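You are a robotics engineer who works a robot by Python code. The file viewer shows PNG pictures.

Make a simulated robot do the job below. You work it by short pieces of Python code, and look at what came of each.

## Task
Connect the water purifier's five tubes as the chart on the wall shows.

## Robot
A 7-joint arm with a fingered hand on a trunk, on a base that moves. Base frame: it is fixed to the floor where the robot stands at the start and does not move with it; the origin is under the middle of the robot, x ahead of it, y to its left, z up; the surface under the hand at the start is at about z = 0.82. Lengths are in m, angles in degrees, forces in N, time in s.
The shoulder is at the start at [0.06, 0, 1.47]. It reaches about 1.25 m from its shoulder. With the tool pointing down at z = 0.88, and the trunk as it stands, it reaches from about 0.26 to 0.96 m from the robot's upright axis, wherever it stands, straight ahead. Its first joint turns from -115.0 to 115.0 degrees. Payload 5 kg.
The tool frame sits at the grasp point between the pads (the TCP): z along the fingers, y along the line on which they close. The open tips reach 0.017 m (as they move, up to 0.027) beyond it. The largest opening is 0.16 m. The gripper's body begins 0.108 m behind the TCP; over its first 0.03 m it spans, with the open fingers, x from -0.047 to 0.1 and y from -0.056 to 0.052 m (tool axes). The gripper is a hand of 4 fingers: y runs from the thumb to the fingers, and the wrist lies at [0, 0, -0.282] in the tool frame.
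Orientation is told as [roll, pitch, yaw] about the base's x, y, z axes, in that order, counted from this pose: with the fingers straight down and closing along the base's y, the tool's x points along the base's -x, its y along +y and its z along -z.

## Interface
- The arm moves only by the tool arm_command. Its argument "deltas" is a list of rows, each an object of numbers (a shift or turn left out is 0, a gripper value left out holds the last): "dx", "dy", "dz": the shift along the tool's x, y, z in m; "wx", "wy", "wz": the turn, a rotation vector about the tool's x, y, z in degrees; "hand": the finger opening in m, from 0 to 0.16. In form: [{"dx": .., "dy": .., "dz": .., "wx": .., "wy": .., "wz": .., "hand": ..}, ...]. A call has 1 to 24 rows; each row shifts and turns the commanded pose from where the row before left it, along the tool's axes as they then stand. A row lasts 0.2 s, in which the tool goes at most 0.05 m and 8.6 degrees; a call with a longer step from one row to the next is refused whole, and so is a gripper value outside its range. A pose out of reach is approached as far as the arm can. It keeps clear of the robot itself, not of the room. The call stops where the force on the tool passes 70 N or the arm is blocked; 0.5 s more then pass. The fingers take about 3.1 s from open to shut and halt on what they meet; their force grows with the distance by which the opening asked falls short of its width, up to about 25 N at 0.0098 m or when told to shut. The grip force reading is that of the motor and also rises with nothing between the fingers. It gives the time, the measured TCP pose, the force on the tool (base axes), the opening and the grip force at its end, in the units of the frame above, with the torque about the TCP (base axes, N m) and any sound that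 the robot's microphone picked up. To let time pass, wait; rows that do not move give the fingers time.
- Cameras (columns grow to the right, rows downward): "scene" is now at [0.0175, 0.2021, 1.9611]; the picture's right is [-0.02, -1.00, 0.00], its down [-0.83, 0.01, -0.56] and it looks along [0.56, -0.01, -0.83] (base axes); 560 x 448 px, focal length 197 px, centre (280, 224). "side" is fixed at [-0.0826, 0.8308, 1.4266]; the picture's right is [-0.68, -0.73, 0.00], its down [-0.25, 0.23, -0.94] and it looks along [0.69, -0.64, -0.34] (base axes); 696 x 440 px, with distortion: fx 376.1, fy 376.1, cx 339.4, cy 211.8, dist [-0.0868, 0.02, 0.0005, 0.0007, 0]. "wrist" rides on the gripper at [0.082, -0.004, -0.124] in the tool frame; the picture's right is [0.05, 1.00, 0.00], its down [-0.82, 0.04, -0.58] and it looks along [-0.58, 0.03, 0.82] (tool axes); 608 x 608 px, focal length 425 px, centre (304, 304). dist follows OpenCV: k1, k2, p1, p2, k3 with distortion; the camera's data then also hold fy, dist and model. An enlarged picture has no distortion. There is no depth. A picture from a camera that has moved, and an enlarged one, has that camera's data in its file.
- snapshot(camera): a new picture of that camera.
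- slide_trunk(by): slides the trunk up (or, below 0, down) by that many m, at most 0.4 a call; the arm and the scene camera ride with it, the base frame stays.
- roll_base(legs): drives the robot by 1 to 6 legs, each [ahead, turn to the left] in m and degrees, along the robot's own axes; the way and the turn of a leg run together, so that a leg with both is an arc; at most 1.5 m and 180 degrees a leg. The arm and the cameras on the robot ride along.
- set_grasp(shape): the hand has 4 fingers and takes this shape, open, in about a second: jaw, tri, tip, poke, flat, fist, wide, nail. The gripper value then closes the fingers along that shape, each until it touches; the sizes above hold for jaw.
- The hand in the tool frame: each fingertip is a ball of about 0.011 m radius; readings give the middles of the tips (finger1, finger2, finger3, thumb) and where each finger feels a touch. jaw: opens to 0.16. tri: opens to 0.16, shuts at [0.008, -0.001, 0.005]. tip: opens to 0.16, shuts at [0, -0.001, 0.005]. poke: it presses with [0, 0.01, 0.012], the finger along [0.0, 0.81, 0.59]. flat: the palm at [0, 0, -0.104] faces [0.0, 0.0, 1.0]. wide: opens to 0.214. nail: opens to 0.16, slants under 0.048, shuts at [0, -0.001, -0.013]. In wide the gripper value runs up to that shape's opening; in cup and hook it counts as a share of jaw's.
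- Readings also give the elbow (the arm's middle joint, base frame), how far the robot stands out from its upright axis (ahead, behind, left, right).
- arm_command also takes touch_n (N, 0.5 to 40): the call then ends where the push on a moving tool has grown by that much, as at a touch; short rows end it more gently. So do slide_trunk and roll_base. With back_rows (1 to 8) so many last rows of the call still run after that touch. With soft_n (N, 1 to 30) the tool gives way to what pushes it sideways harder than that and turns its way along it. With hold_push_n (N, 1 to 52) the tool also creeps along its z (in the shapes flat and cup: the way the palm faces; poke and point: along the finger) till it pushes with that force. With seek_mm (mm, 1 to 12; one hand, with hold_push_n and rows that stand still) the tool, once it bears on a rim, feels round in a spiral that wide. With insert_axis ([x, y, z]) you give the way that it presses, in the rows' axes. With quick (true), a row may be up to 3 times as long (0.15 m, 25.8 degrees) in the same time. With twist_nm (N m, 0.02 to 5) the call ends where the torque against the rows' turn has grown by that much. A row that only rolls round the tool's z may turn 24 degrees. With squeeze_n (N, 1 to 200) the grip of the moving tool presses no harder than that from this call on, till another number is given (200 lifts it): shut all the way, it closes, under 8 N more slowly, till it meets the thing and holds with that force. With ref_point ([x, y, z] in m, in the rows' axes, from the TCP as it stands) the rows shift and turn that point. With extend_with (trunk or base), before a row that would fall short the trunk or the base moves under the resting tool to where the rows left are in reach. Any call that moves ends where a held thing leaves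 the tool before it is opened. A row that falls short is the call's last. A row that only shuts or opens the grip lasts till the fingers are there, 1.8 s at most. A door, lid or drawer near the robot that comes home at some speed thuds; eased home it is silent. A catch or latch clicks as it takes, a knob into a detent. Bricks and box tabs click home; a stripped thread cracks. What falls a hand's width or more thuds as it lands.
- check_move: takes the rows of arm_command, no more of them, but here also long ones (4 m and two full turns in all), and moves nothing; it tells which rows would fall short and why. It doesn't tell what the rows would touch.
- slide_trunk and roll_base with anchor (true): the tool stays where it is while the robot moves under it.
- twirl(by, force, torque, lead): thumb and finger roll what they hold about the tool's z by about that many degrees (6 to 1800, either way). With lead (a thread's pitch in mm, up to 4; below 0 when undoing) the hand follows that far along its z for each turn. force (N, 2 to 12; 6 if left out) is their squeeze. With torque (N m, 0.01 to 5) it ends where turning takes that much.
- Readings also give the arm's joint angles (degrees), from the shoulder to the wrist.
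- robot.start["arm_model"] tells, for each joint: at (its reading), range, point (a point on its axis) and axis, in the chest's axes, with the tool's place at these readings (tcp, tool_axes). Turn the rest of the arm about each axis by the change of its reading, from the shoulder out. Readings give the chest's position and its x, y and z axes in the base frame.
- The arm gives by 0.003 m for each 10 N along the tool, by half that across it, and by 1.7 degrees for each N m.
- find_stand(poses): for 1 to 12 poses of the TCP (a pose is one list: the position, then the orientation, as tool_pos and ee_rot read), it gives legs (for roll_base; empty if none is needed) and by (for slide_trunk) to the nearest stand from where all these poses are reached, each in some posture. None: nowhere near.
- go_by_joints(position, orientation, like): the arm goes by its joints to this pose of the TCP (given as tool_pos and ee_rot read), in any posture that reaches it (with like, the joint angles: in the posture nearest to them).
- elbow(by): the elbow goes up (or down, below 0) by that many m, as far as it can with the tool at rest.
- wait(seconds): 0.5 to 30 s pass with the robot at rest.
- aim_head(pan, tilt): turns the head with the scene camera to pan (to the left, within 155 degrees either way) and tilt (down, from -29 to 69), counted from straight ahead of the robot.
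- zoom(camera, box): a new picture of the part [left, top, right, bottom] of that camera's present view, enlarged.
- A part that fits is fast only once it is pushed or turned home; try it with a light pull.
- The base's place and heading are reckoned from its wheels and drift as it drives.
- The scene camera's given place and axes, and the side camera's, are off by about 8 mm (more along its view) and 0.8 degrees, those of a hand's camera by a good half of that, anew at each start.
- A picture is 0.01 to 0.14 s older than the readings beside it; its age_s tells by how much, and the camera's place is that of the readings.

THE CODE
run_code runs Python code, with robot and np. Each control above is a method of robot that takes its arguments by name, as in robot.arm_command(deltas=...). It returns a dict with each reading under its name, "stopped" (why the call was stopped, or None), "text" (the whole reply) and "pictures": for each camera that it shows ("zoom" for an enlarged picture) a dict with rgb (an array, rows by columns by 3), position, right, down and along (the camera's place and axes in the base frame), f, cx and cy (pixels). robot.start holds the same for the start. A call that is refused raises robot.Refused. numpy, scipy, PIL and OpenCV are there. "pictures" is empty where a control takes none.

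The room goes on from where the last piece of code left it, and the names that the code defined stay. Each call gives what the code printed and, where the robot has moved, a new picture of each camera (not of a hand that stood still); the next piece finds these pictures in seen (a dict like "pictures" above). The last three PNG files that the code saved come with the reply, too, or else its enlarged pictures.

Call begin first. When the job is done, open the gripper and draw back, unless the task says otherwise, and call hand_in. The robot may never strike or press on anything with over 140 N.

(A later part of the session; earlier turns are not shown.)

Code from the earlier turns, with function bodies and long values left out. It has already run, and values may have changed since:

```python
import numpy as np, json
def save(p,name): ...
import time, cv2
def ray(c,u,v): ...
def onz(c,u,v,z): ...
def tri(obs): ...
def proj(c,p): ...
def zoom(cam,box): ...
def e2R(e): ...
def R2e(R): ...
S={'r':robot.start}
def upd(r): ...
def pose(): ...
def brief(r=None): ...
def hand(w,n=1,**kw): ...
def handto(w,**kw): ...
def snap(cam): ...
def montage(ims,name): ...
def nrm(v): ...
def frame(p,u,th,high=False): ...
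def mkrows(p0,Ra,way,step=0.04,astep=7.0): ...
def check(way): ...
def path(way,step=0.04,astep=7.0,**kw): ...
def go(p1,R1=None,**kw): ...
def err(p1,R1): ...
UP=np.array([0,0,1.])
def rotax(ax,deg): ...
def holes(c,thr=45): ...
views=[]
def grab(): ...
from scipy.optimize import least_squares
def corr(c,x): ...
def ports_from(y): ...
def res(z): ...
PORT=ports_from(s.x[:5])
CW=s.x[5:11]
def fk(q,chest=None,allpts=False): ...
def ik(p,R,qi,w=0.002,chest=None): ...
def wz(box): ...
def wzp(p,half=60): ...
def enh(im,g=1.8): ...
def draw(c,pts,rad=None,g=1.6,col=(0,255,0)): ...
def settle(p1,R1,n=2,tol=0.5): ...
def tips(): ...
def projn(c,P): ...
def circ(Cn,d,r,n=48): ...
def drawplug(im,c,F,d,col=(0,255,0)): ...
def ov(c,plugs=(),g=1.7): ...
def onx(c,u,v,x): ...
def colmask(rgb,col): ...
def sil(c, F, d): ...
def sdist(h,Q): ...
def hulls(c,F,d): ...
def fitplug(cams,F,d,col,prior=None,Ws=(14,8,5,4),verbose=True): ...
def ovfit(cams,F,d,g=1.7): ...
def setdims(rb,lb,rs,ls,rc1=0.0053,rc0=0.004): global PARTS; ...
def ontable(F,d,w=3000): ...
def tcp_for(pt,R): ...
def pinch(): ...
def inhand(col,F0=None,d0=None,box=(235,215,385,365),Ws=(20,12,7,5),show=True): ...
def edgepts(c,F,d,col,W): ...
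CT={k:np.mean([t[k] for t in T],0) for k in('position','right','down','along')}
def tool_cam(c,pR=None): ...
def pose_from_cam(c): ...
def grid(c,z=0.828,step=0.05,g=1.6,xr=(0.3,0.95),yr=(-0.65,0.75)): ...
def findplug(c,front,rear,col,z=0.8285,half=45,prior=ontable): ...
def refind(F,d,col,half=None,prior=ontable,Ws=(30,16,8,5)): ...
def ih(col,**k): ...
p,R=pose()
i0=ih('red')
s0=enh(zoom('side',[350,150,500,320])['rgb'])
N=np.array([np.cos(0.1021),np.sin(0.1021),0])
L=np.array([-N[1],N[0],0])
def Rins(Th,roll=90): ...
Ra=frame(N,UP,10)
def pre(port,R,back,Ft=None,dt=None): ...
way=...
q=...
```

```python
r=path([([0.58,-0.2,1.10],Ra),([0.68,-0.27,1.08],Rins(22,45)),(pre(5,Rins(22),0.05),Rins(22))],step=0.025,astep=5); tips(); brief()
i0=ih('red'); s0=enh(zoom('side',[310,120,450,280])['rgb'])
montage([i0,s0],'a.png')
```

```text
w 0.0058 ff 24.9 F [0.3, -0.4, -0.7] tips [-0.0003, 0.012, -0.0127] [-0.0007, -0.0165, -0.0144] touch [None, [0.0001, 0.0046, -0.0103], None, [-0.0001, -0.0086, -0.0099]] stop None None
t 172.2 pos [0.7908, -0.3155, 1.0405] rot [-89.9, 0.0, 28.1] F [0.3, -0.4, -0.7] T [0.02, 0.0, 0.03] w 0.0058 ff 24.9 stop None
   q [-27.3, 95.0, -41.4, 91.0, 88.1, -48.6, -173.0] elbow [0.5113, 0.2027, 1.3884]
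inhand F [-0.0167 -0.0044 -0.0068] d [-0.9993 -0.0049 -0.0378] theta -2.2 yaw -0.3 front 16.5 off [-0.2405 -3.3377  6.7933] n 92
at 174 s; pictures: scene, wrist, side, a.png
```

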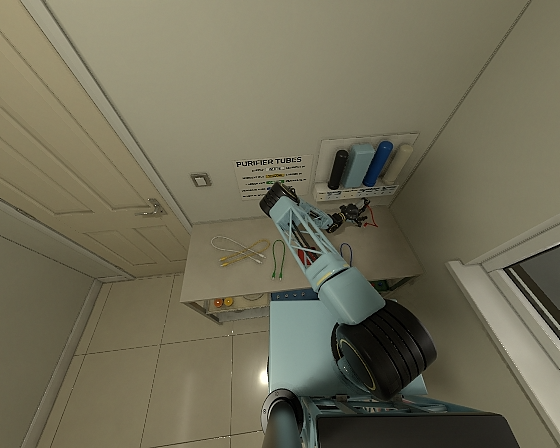

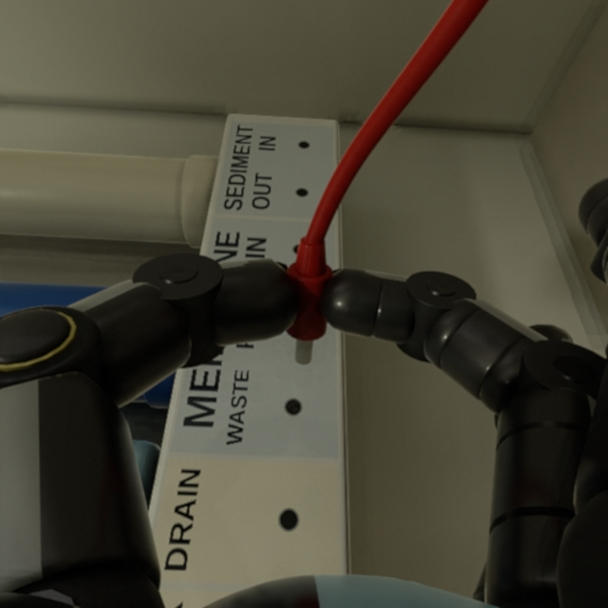

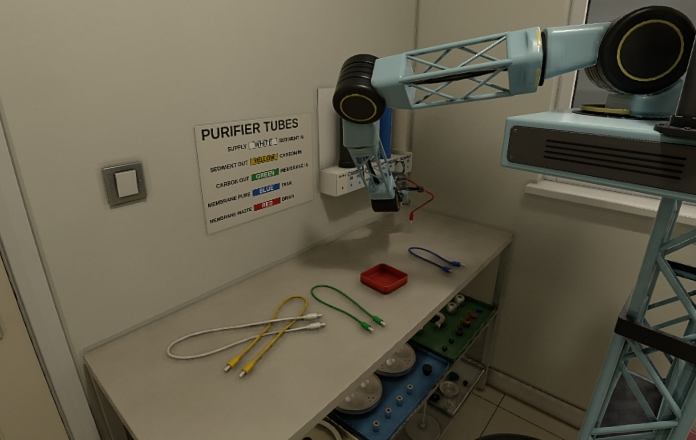

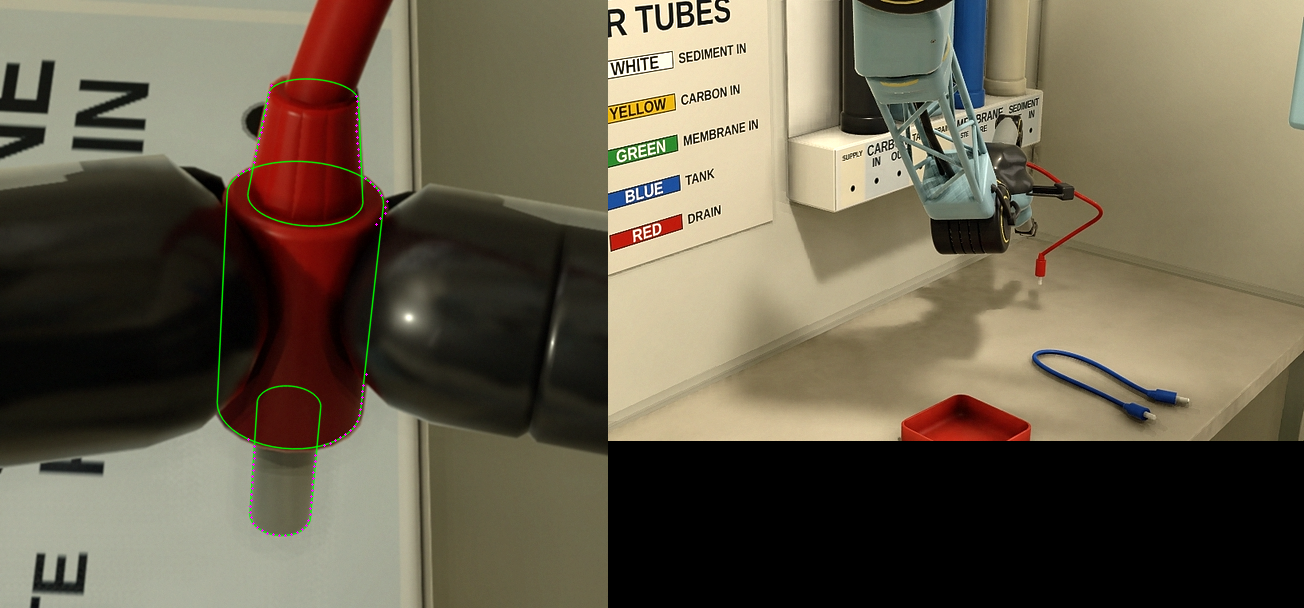

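```python
r=hand(0.0,squeeze_n=8); tips()
def holefix(c=None,skip=(),verbose=True):
    # true tool pose from the holes seen in the wrist picture (translation only)
    c=c or corr(snap('wrist'),CW)
    h=holes(c); P=projn(c,PORT); ob=[]
    for b in h:
        dd=np.linalg.norm(P-b[:2],axis=1);i=dd.argmin()
        dep=(PORT[i]-c['position'])@c['along']
        if dep>0 and dd[i]*dep/425<0.005 and i not in skip and 0.6<b[3]*dep/425/0.0038<1.4: ob.append((i,b[:2]))
    def f(x):
        return np.r_[np.concatenate([projn(c,PORT[i]-x*1e-3)-uv for i,uv in ob]+[np.zeros(0)])/0.5,x/1.0]
    J=np.array([(f(e)-f(0*e)) for e in np.eye(3)]).T; x=-np.linalg.lstsq(J,f(np.zeros(3)),rcond=None)[0]
    p,R=pose_from_cam(c)
    if verbose: print('holes',[int(i) for i,_ in ob],'shift',x,'res',np.abs(f(x)[:-3]).max()*0.5 if ob else None)
    return p+x*1e-3,R
def tiperr(port,pR):
    p,R=pR; tip=p+R@(S['Ft']+0.0145*S['dt']); e=tip-PORT[port]; dw=R@S['dt']
    print('tip rel port (N,L,U) mm',np.array([e@N,e@L,e[2]])*1000,'dir left %.1f up %.1f'%(np.degrees(np.arctan2(dw@L,dw@N)),np.degrees(np.arcsin(dw[2]))))
    return e
def shift(v,**kw):
    p,R=pose(); return go(p+np.array(v),R,**kw)
pR=holefix(); e=tiperr(5,pR)
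r=shift(-e-0.008*N,step=0.015)
i0=ih('red',Ws=(14,7,5)); pR=holefix(); e=tiperr(5,pR); tips(); brief()
montage([i0],'a.png')
```

```text
w 0.006 ff 10.2 F [0.8, 0.1, -0.3] tips [0.0005, 0.0124, -0.0116] [-0.0007, -0.0165, -0.0144] touch [None, [0.0009, 0.0054, -0.0093], None, [-0.0003, -0.0083, -0.0104]] stop None None
holes [9, 8, 5, 4] shift [ 0.9636 -2.5854 -1.5968] res 0.49916714354719716
tip rel port (N,L,U) mm [-48.3317  -2.1516  -2.2807] dir left 24.6 up 0.3
inhand F [-0.0166 -0.0048 -0.0052] d [-0.9996 -0.0197 -0.0219] theta -1.3 yaw -1.1 front 16.5 off [-0.1097 -3.4769  8.1322] n 97
holes [9, 8, 5, 4] shift [ 0.9747 -2.5728 -1.5931] res 0.5032763096133408
tip rel port (N,L,U) mm [-47.759   -3.8989  -1.6874] dir left 23.7 up 1.1
w 0.0061 ff 8.2 F [0.9, -0.2, -0.4] tips [0.0005, 0.0124, -0.0116] [0.0003, -0.018, -0.0136] touch [None, [0.0004, 0.0049, -0.0083], None, [0.0001, -0.0087, -0.0104]] stop None None
t 175.3 pos [0.7903, -0.3153, 1.0411] rot [-89.8, 0.0, 28.3] F [0.9, -0.2, -0.4] T [0.0, -0.03, 0.0] w 0.0061 ff 8.2 stop None
   q [-27.5, 95.0, -41.5, 91.1, 87.8, -48.4, -172.6] elbow [0.5133, 0.2034, 1.3913]
at 176 s; pictures: scene, wrist, side, a.png
```

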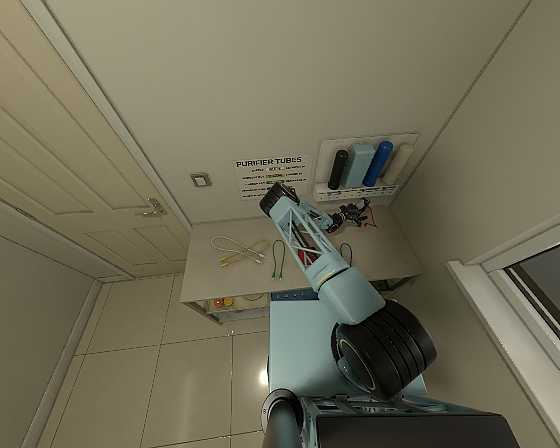

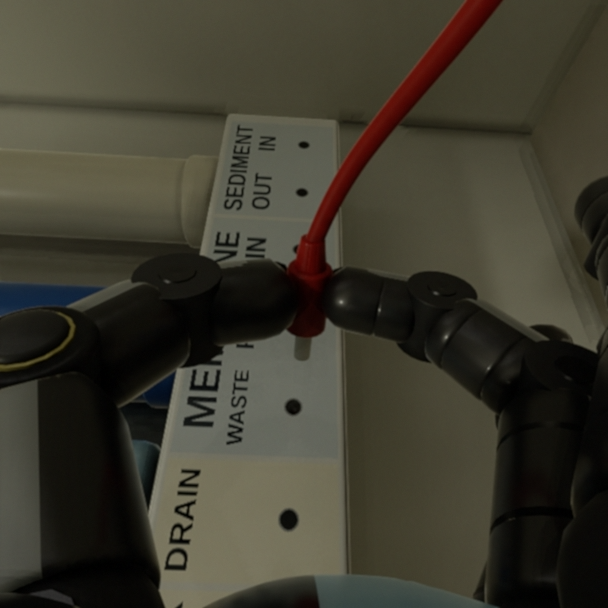

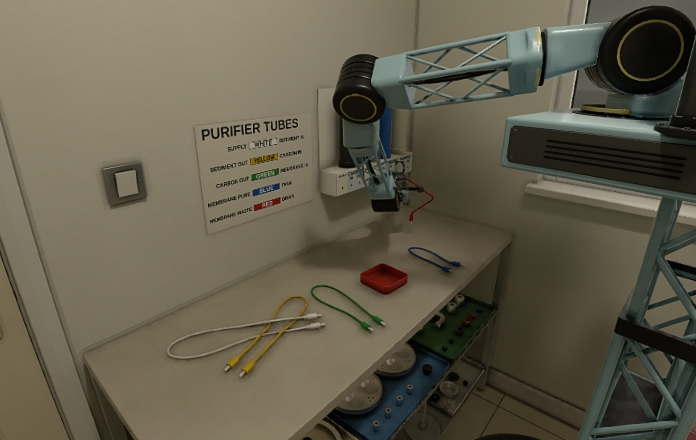

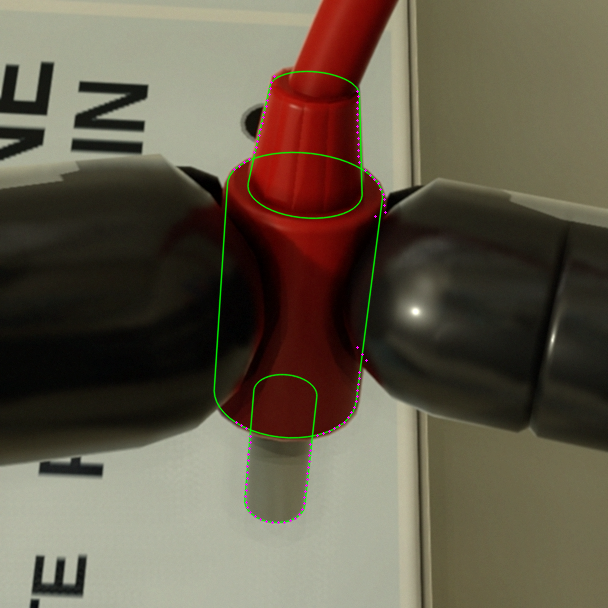

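```python
print(r['text'])
p,R=pose()
check([(p+0.04*N,R)])
```

```text
clock: 175.3
tool_pos: [0.7903, -0.3153, 1.0411]
ee_rot: [-89.8, 0.0, 28.3]
wrist_force: [0.9, -0.2, -0.4]
wrist_torque: [0.0, -0.03, 0.0]
gripper_width: 0.0061
finger_force: 8.2
shape: nail
fingertips: [[0.0296, 0.0939, 0.0051], [0.0005, 0.0124, -0.0116], [-0.0297, 0.0943, 0.0057], [0.0003, -0.018, -0.0136]]
touch: [-, [0.0004, 0.0049, -0.0083], -, [0.0001, -0.0087, -0.0104]]
joint angles: [-27.5, 95.0, -41.5, 91.1, 87.8, -48.4, -172.6]
elbow: [0.5133, 0.2034, 1.3913]
out of reach, approached as far as the arm can: row 1 (row 1: joint 7 at its end (1 is at the shoulder); short by 0.013 m and 1.0 degrees)
joints allow a turn about the tool's z of: [350.0, 0.0]
trunk travel left (down, up): [-0.822, 0.168]
robot x, y, heading: [-0.0038, 0.0, -0.1]
stands out: [0.834, 0.31, 0.35, 0.35]
chest position: [0.0007, 0.0002, 1.4663]
chest axes: [[1.0, 0.0, -0.0001], [0.0, 1.0, -0.0001], [0.0001, 0.0001, 1.0]]
head pan, tilt: [-1.0, 55.6]
would fall short: row 1 (row 1: joint 7 at its end (1 is at the shoulder); short by 0.039 m and 0.0 degrees; another posture of the arm reaches the last pose; with extend_with the robot looks for a place from which the rows are in reach)
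fingertips at the last pose, as now bent (base frame): [[0.805, -0.33, 0.948], [0.824, -0.302, 1.029], [0.858, -0.301, 0.948], [0.822, -0.299, 1.06]]
at 176 s; pictures: scene, wrist, side
```

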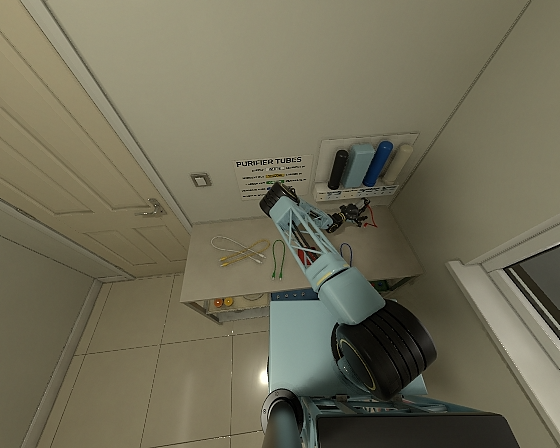

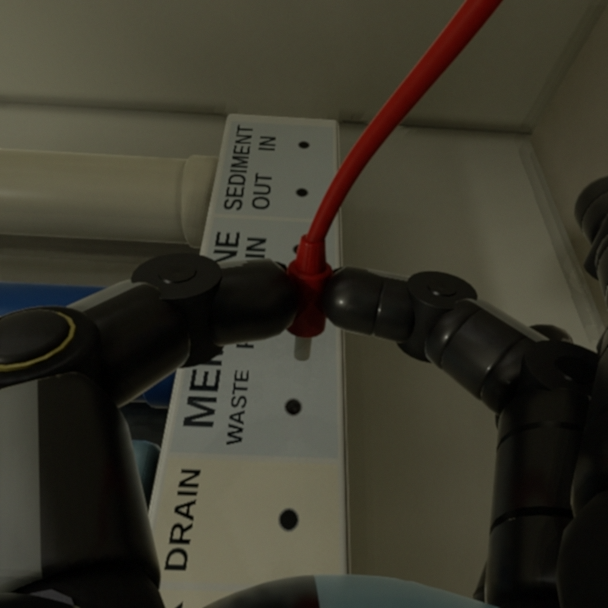

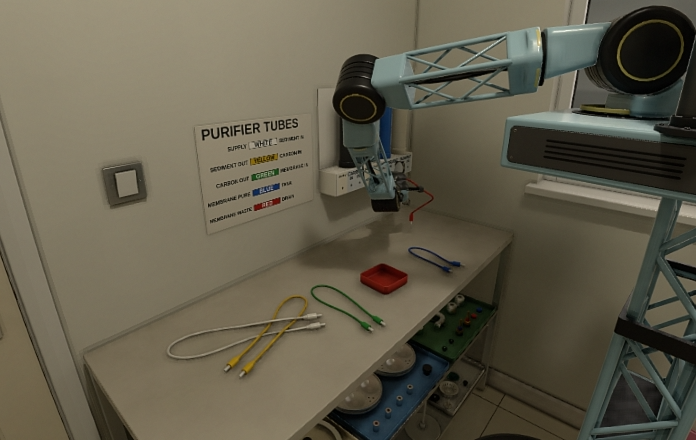

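```python
def path(way,step=0.04,astep=7.0,**kw):
    p,R=pose(); rows=mkrows(p,R,way,step,astep)
    for i in range(0,len(rows),24):
        r=upd(robot.arm_command(deltas=rows[i:i+24],**kw))
        for ln in r['text'].split('\n'):
            if 'out of reach' in ln or 'sound' in ln or 'heard' in ln: print('!!',ln)
        if r['stopped']: print('STOPPED',r['stopped'][:90]); break
    return r
pd=nrm([0.6,0.8,0])
R1=frame(pd,rotax(pd,-45)@UP,0); R2=frame(pd,UP,0)
r=path([([0.73,-0.27,0.98],R1),([0.73,-0.18,0.86],R2),([0.73,-0.17,0.835],R2)],step=0.035,astep=8,squeeze_n=5); tips(); brief()
```

```text
w 0.0066 ff 5.2 F [1.0, 0.0, -0.1] tips [-0.0006, 0.0127, -0.012] [0.0003, -0.018, -0.0136] touch [None, [-0.0012, 0.0045, -0.0036], None, [-0.0001, -0.008, -0.005]] stop None None
t 178.8 pos [0.7296, -0.1719, 0.837] rot [-0.1, 0.3, 53.4] F [1.0, 0.0, -0.1] T [0.01, 0.01, -0.02] w 0.0066 ff 5.2 stop None
   q [18.5, 76.9, 5.9, 83.6, -17.3, 20.4, -144.2] elbow [0.5313, -0.1536, 1.5366]
at 179 s; pictures: scene, wrist, side
```

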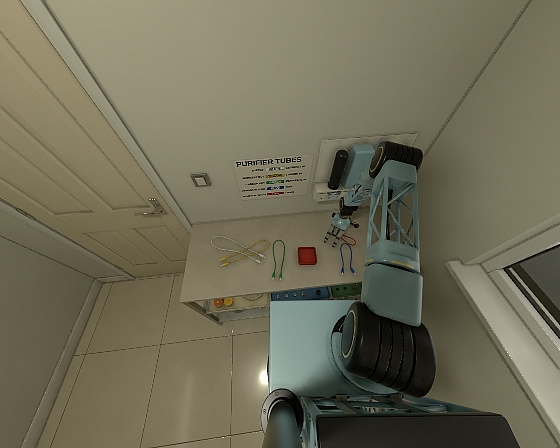

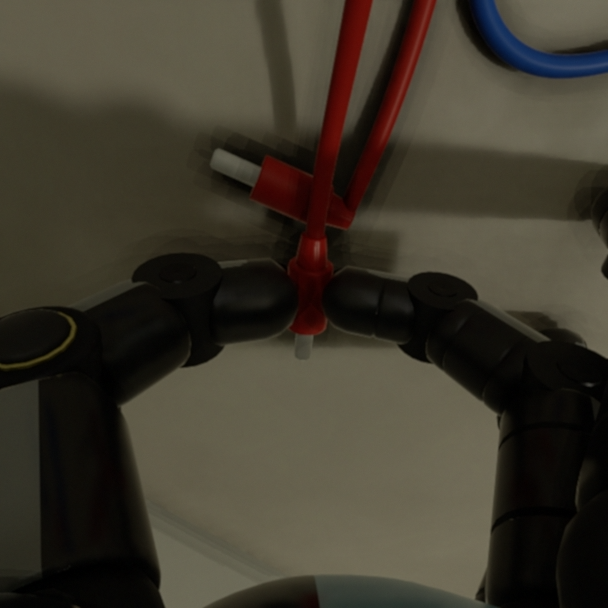

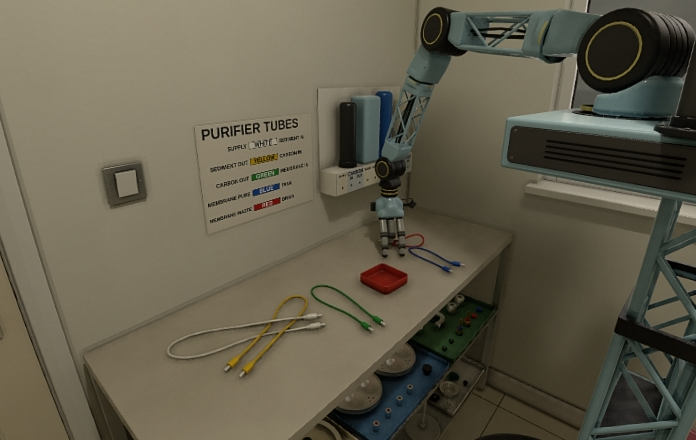

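```python
p,R=pose()
r=path([(p+[-0.005,0.03,0.003],R)],step=0.02)
p,R=pose()
r=go(p+[0,0,-0.010],R,step=0.004); tips()
r=handto(0.03); tips()
r=go(pose()[0]+[-0.03,0,0.08],R); 
r=upd(robot.slide_trunk(by=-0.3,anchor=True)); print(r['text'])
```

```text
w 0.0067 ff 5.0 F [0.3, -0.5, 4.2] tips [-0.0006, 0.0127, -0.012] [0.0003, -0.018, -0.0136] touch [[0.0296, 0.0984, 0.0113], [-0.0022, 0.0044, -0.0042], [-0.0299, 0.1001, 0.0108], [-0.0029, -0.009, -0.0045]] stop None None
w 0.0292 ff 0.0 F [-0.3, 0.3, 0.2] tips [0.0002, 0.0256, -0.0114] [-0.0006, -0.0276, -0.0138] touch None stop None None
clock: 189.3
tool_pos: [0.6942, -0.1388, 0.9087]
ee_rot: [-0.8, -0.1, 53.3]
wrist_force: [-0.4, -0.2, 0.2]
wrist_torque: [-0.02, -0.01, 0.03]
gripper_width: 0.0292
finger_force: 0.2
shape: nail
fingertips: [[0.03, 0.1239, -0.0148], [0.0002, 0.0256, -0.0114], [-0.0301, 0.1225, -0.0138], [-0.0006, -0.0276, -0.0138]]
joint angles: [21.5, 38.3, 12.0, 106.0, -13.0, 36.3, -145.0]
elbow: [0.3834, -0.117, 1.5328]
trunk travel left (down, up): [-0.52, 0.47]
robot x, y, heading: [-0.0038, 0.0, -0.1]
stands out: [0.777, 0.31, 0.35, 0.35]
chest position: [0.0003, 0.0006, 1.1678]
chest axes: [[1.0, 0.0, 0.0], [0.0, 1.0, -0.0001], [0.0, 0.0001, 1.0]]
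head pan, tilt: [-1.0, 55.6]
at 189 s; pictures: scene, wrist, side
```

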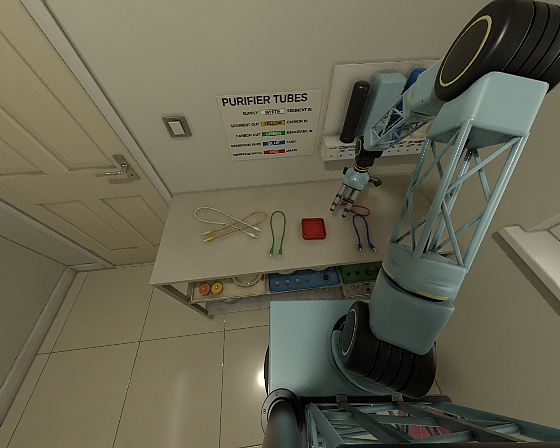

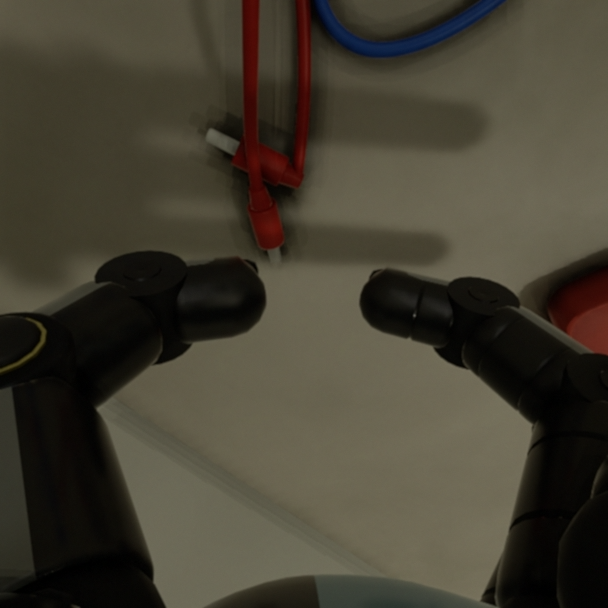

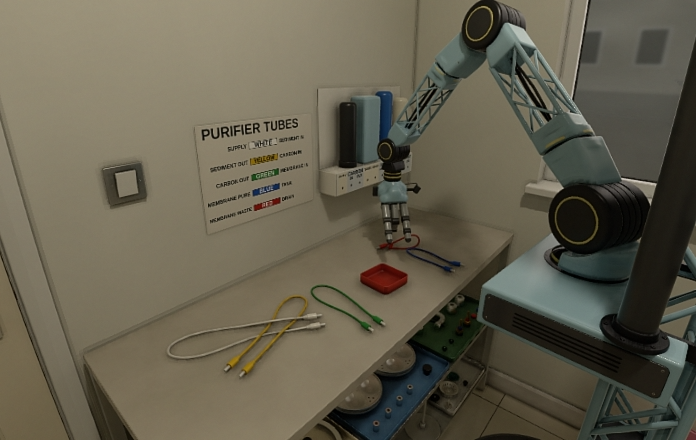

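```python
S['Ft']=np.array([-0.016,-0.004,-0.011]);S['dt']=np.array([-1.,0,0])
def snapv():
    upd(robot.wait(seconds=0.5)); c=snap('wrist'); c['tool']=pose(); return c
v2=[]
t0=S['r']['clock']
r=path([([0.69,-0.2,1.06],rotax(UP,30)@frame(N,UP,0)),(pre(5,Rins(25),0.08)+[0,0,0.02],Rins(25)),(pre(5,Rins(25),0.03),Rins(25))],step=0.04,astep=7); brief(); print(r['clock']-t0)
v2.append(snapv())
for port,Th,back in [(5,45,0.02),(8,45,0.03),(8,25,0.04),(2,25,0.03),(1,45,0.05),(4,35,0.10)]:
    R1=Rins(Th); r=go(pre(port,R1,back),R1); v2.append(snapv()); print(S['r']['joint angles'],S['r']['elbow'])
montage([cv2.resize(v['rgb'],(400,400)) for v in v2[:4]],'a.png')
```

```text
t 193.8 pos [0.8158, -0.3167, 1.0402] rot [-89.9, 0.0, 30.8] F [0.1, -0.4, -0.3] T [0.02, 0.0, 0.03] w 0.0293 ff 0.0 stop None
   q [-17.1, 55.1, -30.7, 109.1, -116.7, 59.0, -5.1] elbow [0.4785, 0.1037, 1.4234]
4.5
[-12.1, 53.8, -32.6, 115.8, -149.0, 64.0, 14.5] [0.4791, 0.0657, 1.4313]
[0.6, 57.6, -35.0, 107.1, -162.3, 61.6, 21.4] [0.498, -0.0287, 1.4025]
[-7.2, 58.9, -36.0, 103.7, -128.9, 53.0, 2.9] [0.5044, 0.0306, 1.3929]
[-29.5, 53.4, -28.3, 111.8, -102.6, 63.9, -11.4] [0.4356, 0.1902, 1.4338]
[-31.1, 50.1, -30.5, 125.3, -130.4, 66.7, 8.4] [0.4186, 0.1907, 1.4581]
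[-22.1, 52.1, -34.2, 125.6, -132.4, 65.3, 12.3] [0.4545, 0.1325, 1.4429]
at 205 s; pictures: scene, wrist, side, a.png
```

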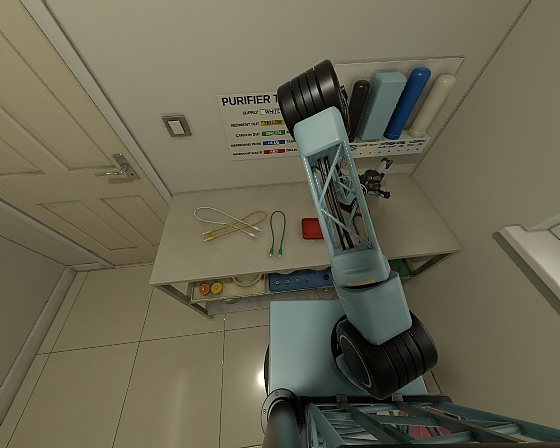

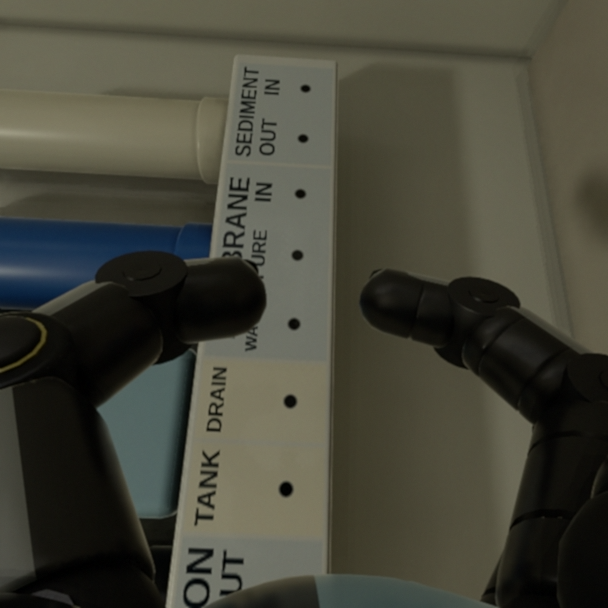

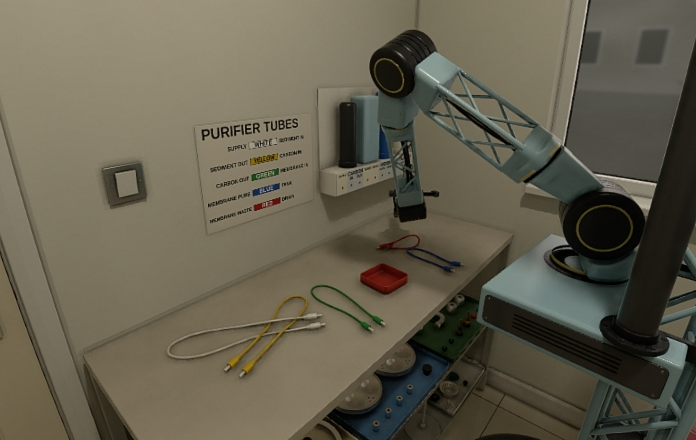

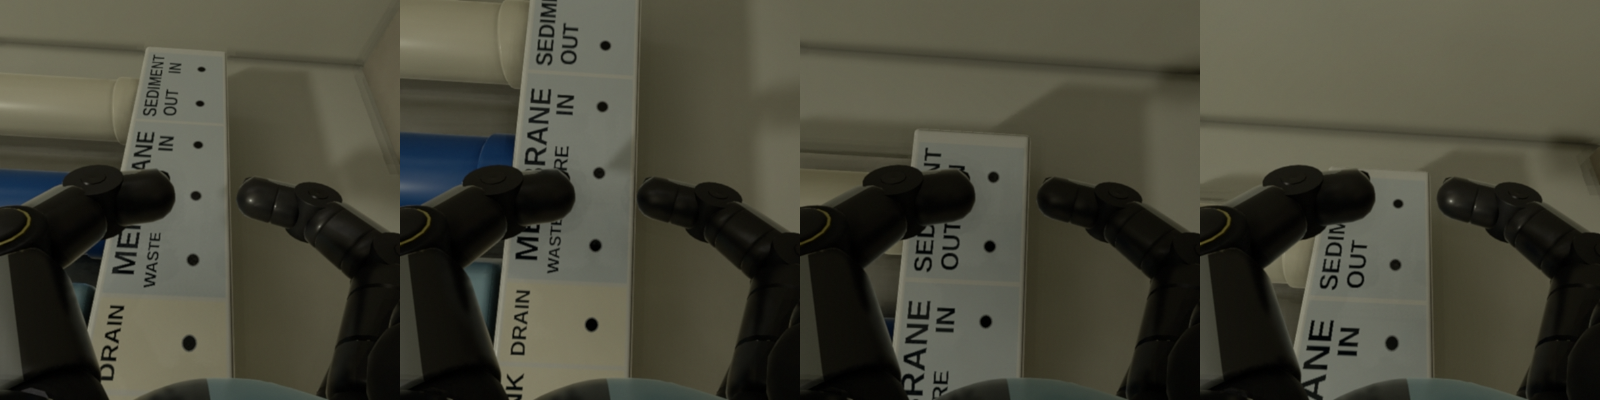

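```python
VV=views[:8]+v2
obs=[]
for k,v in enumerate(VV):
    c=corr(v,CW);P=projn(c,PORT)
    for b in holes(v):
        dd=np.linalg.norm(P-b[:2],axis=1);i=dd.argmin();dep=(PORT[i]-c['position'])@c['along']
        if dd[i]*dep/425<0.006 and 0.6<b[3]*dep/425/0.0038<1.4: obs.append((k,i,b[0],b[1],b[3]*dep/425))
nv=len(VV); ok=np.array([o[0] for o in obs]); oi=np.array([o[1] for o in obs]); ouv=np.array([o[2:4] for o in obs])
def res(z):
    P=ports_from(z[:5]);r=[]
    for k in range(nv):
        c=corr(corr(VV[k],z[11+6*k:17+6*k]),z[5:11]); r.append((projn(c,P[oi[ok==k]])-ouv[ok==k]).ravel()/0.2)
    return np.r_[np.concatenate(r),z[5:8]/0.005,z[8:11]/0.009,(z[11:].reshape(-1,6)/[.0008,.0008,.0008,.002,.002,.002]).ravel()]
s=least_squares(res,np.r_[0.838,-0.052,1.045,0.1021,0.0477,CW,np.zeros(6*nv)],x_scale=0.001)
print(s.x[:11],np.sqrt(np.mean(s.fun**2)));print(np.sqrt(np.diag(np.linalg.inv(s.jac.T@s.jac)))[:11])
print(s.x[11:].reshape(-1,6)*1000); print(np.mean([o[4] for o in obs if o[0]>=8]))
```

```text
[ 0.8387 -0.0489  1.0451  0.102   0.0479 -0.0028  0.0025 -0.0003 -0.0045 -0.0047 -0.0095] 0.3015600705380724
[0.0011 0.0006 0.0004 0.0014 0.0001 0.0006 0.0005 0.0011 0.0016 0.0016 0.0007]
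[[ 0.3074  0.0194 -0.0936 -0.0555  0.7598  0.1188]
 [ 0.7096  0.641   0.626  -1.1754  1.2959  0.0174]
 [-0.2275 -0.7537 -0.2179  1.845   0.3028  0.0968]
 [-0.2335  0.6289 -0.5675 -0.4454 -1.2022 -1.6652]
 [-0.1521  0.1983  0.2159 -0.1644 -0.4175  0.9361]
 [-0.4042  0.0574  0.1161  0.1594 -0.2406 -0.7739]
 [-0.5343  0.1824  0.0057 -0.3374 -1.2825  0.5797]
 [ 0.0883 -0.3402  0.6069  0.8942  0.1319 -1.4015]
 [ 0.0142 -0.4898  0.6753 -0.5754  0.0682  0.1094]
 [ 0.2236  0.2258  0.0284 -0.9195  0.2984  0.3568]
 [ 0.9509 -0.3703 -0.5187  0.1791  1.1943  0.497 ]
 [-0.5045 -0.2184 -0.5737  0.2527 -0.3078  0.7107]
 [ 0.589   0.1118 -0.3647  0.0601  0.4401 -0.5563]
 [-0.2406 -0.3939 -0.3514  1.1032 -0.2714  0.2627]
 [-0.6572  0.5667  0.3976 -1.0415 -1.0039  0.2416]]
0.0038237724263551452
at 205 s; pictures: none, as the robot has not moved
```

```python
CW=s.x[5:11].copy(); PORT=ports_from(s.x[:5]); CTc=corr(CT,CW); print(PORT[[0,4,5,9]])
pd=nrm([0.5,0.85,0]); R1=frame(pd,UP,0)
r=path([([0.69,-0.2,1.04],rotax(UP,30)@frame(N,UP,0)),([0.715,-0.145,0.90],R1)]); brief()
upd(robot.wait(seconds=0.5))
c=corr(snap('wrist'),CW)
montage([grid(c,g=2.2),enh(zoom('side',[360,215,440,275])['rgb'])],'a.png')
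```

```text
[[ 0.8387 -0.0489  1.0451]
 [ 0.8582 -0.2396  1.0451]
 [ 0.8631 -0.2873  1.0451]
 [ 0.8826 -0.4781  1.0451]]
t 209.0 pos [0.7168, -0.1451, 0.9034] rot [0.4, 0.2, 59.4] F [-0.1, 0.4, -0.5] T [0.02, -0.04, 0.01] w 0.0293 ff 0.1 stop None
   q [-26.4, 56.8, -57.3, 101.5, -122.8, -56.9, -24.3] elbow [0.4619, 0.1604, 1.4199]
at 210 s; pictures: scene, wrist, side, a.png
```

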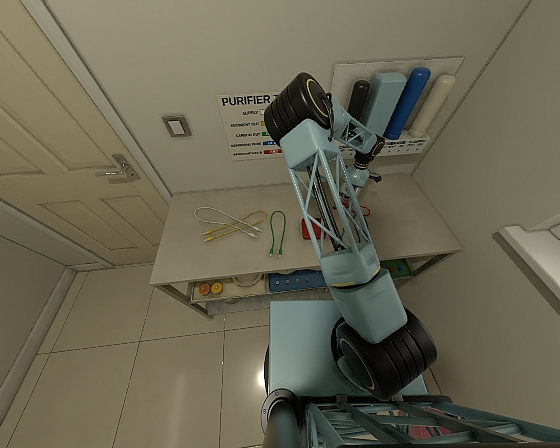

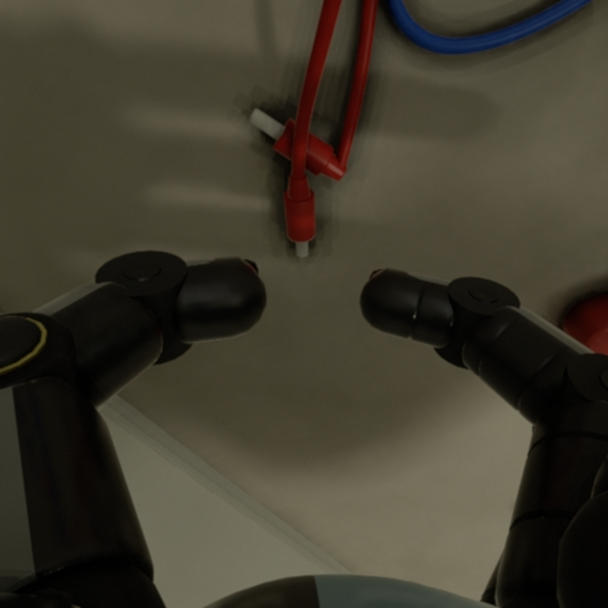

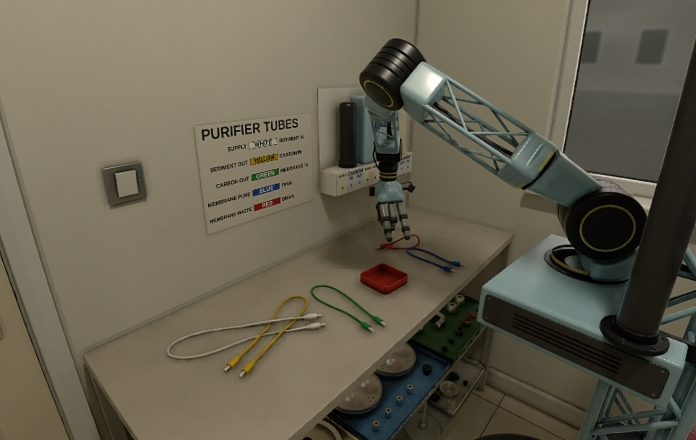

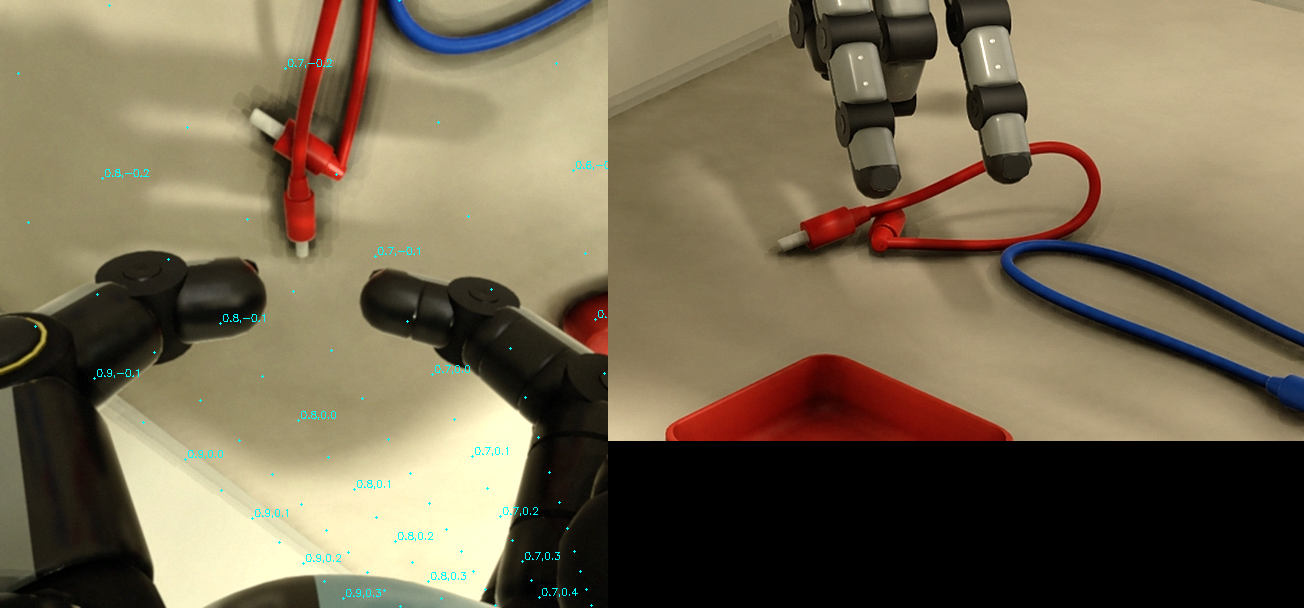

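```python
def byj(p1,R1,like=None,verbose=True):
    if like is None:
        yaw=np.degrees(np.arctan2(-R1[1,0],-R1[0,0])); q1=-np.degrees(np.arctan2(p1[1],p1[0]-0.06))
        like=[q1,42,0,108,0,35,np.clip(((-yaw-q1-90+180)%360)-180,-165,165)]
    q,e=ik(np.array(p1),R1,np.array(like,float))
    if verbose: print('ik',q.round(0),round(e,3))
    r=upd(robot.go_by_joints(position=[float(x) for x in p1],orientation=[float(x) for x in R2e(R1)],like=[float(x) for x in q])); brief(); return r
zA=wz([255,165,345,265])
F,d=fitplug([zA],onz(c,301,237,0.829),nrm(onz(c,301,237,0.829)-onz(c,299,200,0.837)),'red',Ws=(25,14,8,5))
r=go([0.66,-0.15,1.0],R1)
print(ik(np.array([0.66,-0.15,1.0]),R1,np.array([21.5, 38.3, 12.0, 106.0, -13.0, 36.3, -145.0])))
```

```text
fit [ 0.7287 -0.1312  0.8292] [ 0.4119  0.8736 -0.2592] n [183] med 0.43
(array([  26.4975,   28.4165,   15.6892,  108.9994,  -10.6872,   43.9441, -154.4147]), np.float64(0.00019111216885785073))
at 211 s; pictures: scene, wrist, side, 246_zoom.png
```

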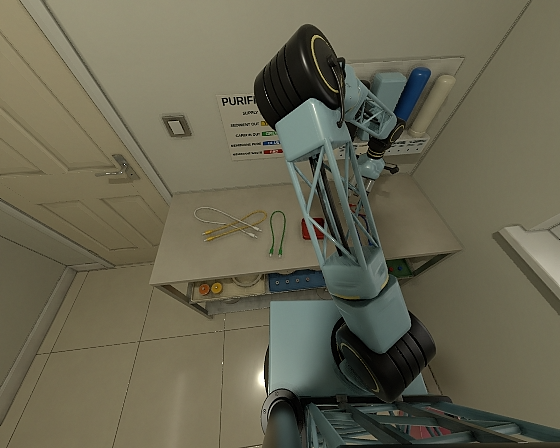

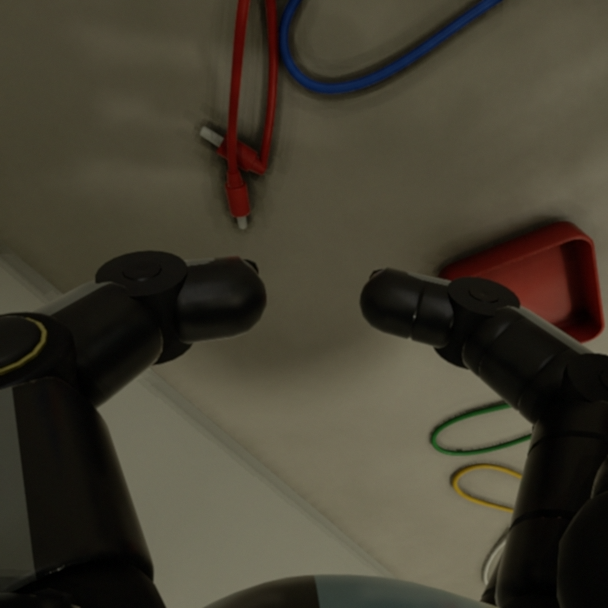

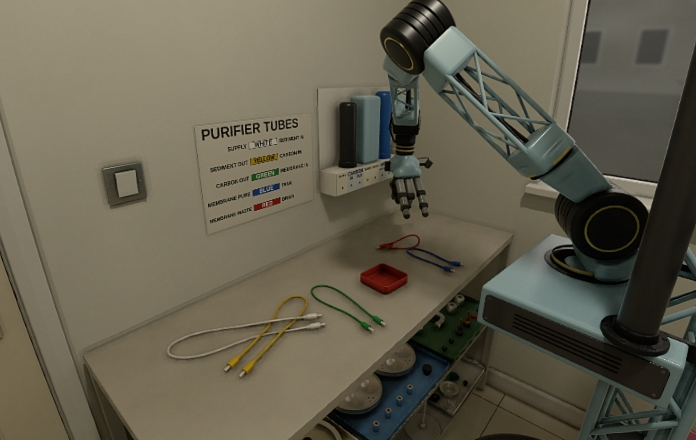

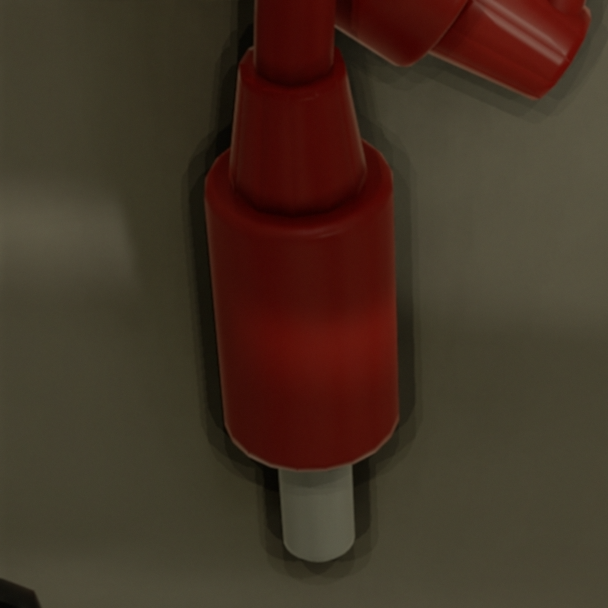

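```python
def simj(qb):
    qa=np.array(S['r']['joint angles']); P=np.array([fk(qa+(qb-qa)*t)[0] for t in np.linspace(0,1,21)]); print('tcp range',P.min(0),P.max(0))
pB=nrm([d[0],d[1],0]); Rg=frame(pB,UP,0)
r=go([0.56,-0.12,1.02],Rg)
q,e=ik(np.array([0.56,-0.12,1.02]),Rg,np.array([15, 25, 0, 120, 0, 36, -160.0])); print(q); simj(q)
byj([0.56,-0.12,1.02],Rg,q)
upd(robot.set_grasp(shape='tip')); handto(0.026)
gp=F-0.017*d
r=go(tcp_for(gp+[0,0,0.035],Rg),Rg); brief()
F2,d2,im=refind(F,d,'red',prior=None)
montage([im],'a.png')
```

```text
[  15.4868   16.9908    2.2897  123.4876   -1.0457   39.5151 -167.2433]
tcp range [ 0.56   -0.2393  1.0032] [ 0.719 -0.12   1.02 ]
ik [  15.   17.    2.  123.   -1.   40. -167.] 0.0
t 218.9 pos [0.561, -0.1218, 1.0215] rot [0.0, 0.1, 64.8] F [-0.8, 0.2, 0.0] T [0.01, 0.02, -0.04] w 0.0293 ff 0.1 stop None
   q [17.4, 17.1, 4.5, 123.4, -2.3, 39.6, -166.2] elbow [0.2408, -0.0529, 1.6306]
t 224.9 pos [0.7194, -0.1429, 0.871] rot [0.2, 0.2, 64.7] F [-0.5, -0.6, 0.6] T [0.01, -0.05, -0.02] w 0.0273 ff 0.0 stop None
   q [20.4, 43.6, 11.1, 101.2, -13.0, 36.7, -156.5] elbow [0.4116, -0.1183, 1.4978]
fit [ 0.7279 -0.1316  0.8302] [ 0.4069  0.8712 -0.2746] n [122] med 0.71
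at 225 s; pictures: scene, wrist, side, a.png
```

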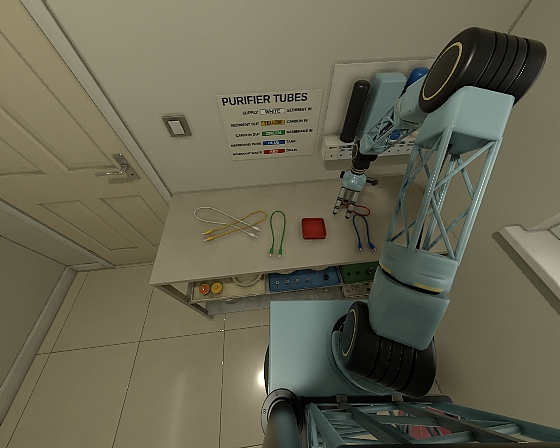

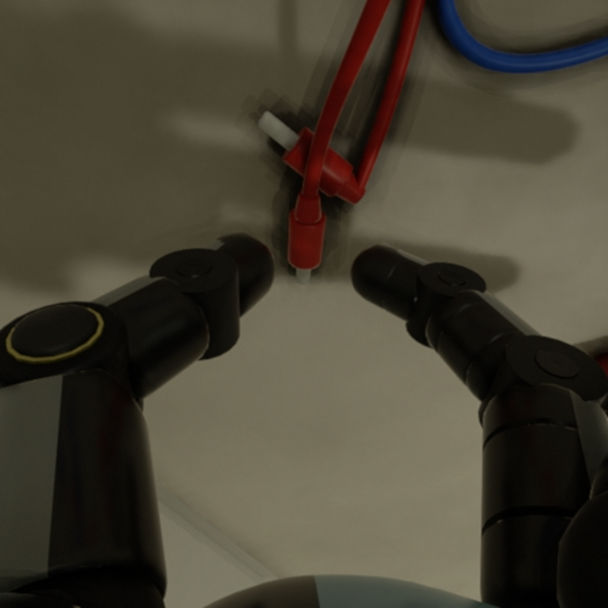

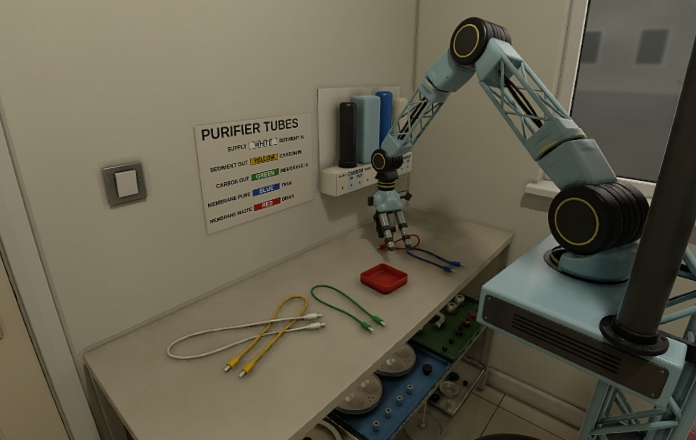

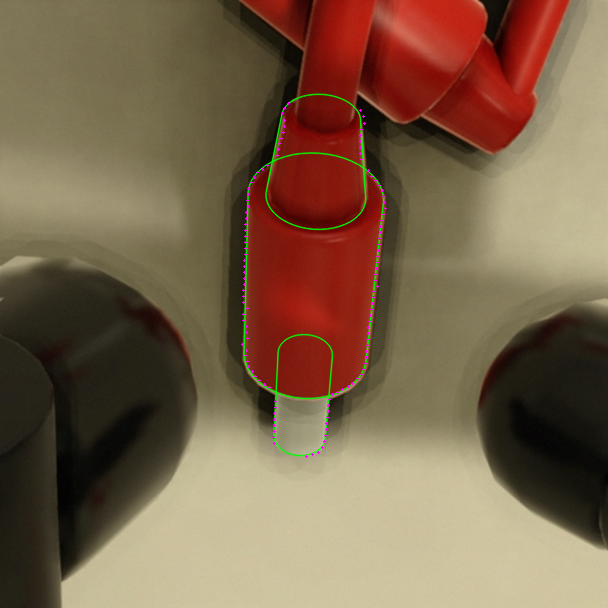

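```python
F=(F+F2)/2; d=nrm(d+d2); gp=F-0.017*d; print(gp)
p1=tcp_for(gp,Rg)
go(p1+[0,0,0.01],Rg); settle(p1+[0,0,0.01],Rg,n=1)
r=go(p1+[0,0,-0.0005],Rg,step=0.002,touch_n=2.5); tips(); print(pinch())
r=hand(0.0,squeeze_n=6); tips()
p,R=pose(); S['Ft']=R.T@(F-p); S['dt']=R.T@d
BOX=(225,190,395,360)
i0=ih('red'); montage([i0],'a.png')
```

```text
[ 0.7213 -0.1463  0.8342]
w 0.0273 ff 0.0 F [0.5, -0.4, 0.2] tips [-0.0002, 0.0245, 0.0064] [0.0003, -0.0262, 0.0041] touch None stop None None
[ 0.7234 -0.1478  0.8373]
w 0.0126 ff 6.2 F [0.0, 0.7, 0.7] tips [0.0, 0.016, 0.0064] [0.0004, -0.017, 0.004] touch [None, [-0.0002, 0.0079, 0.0074], None, [0.0011, -0.007, 0.0072]] stop None None
inhand F [-0.0176 -0.0005  0.0126] d [-0.9749 -0.0097  0.2224] theta 12.8 yaw -0.6 front 18.8 off [0.7859 0.1837 3.4534] n 74
at 229 s; pictures: scene, wrist, side, a.png
```

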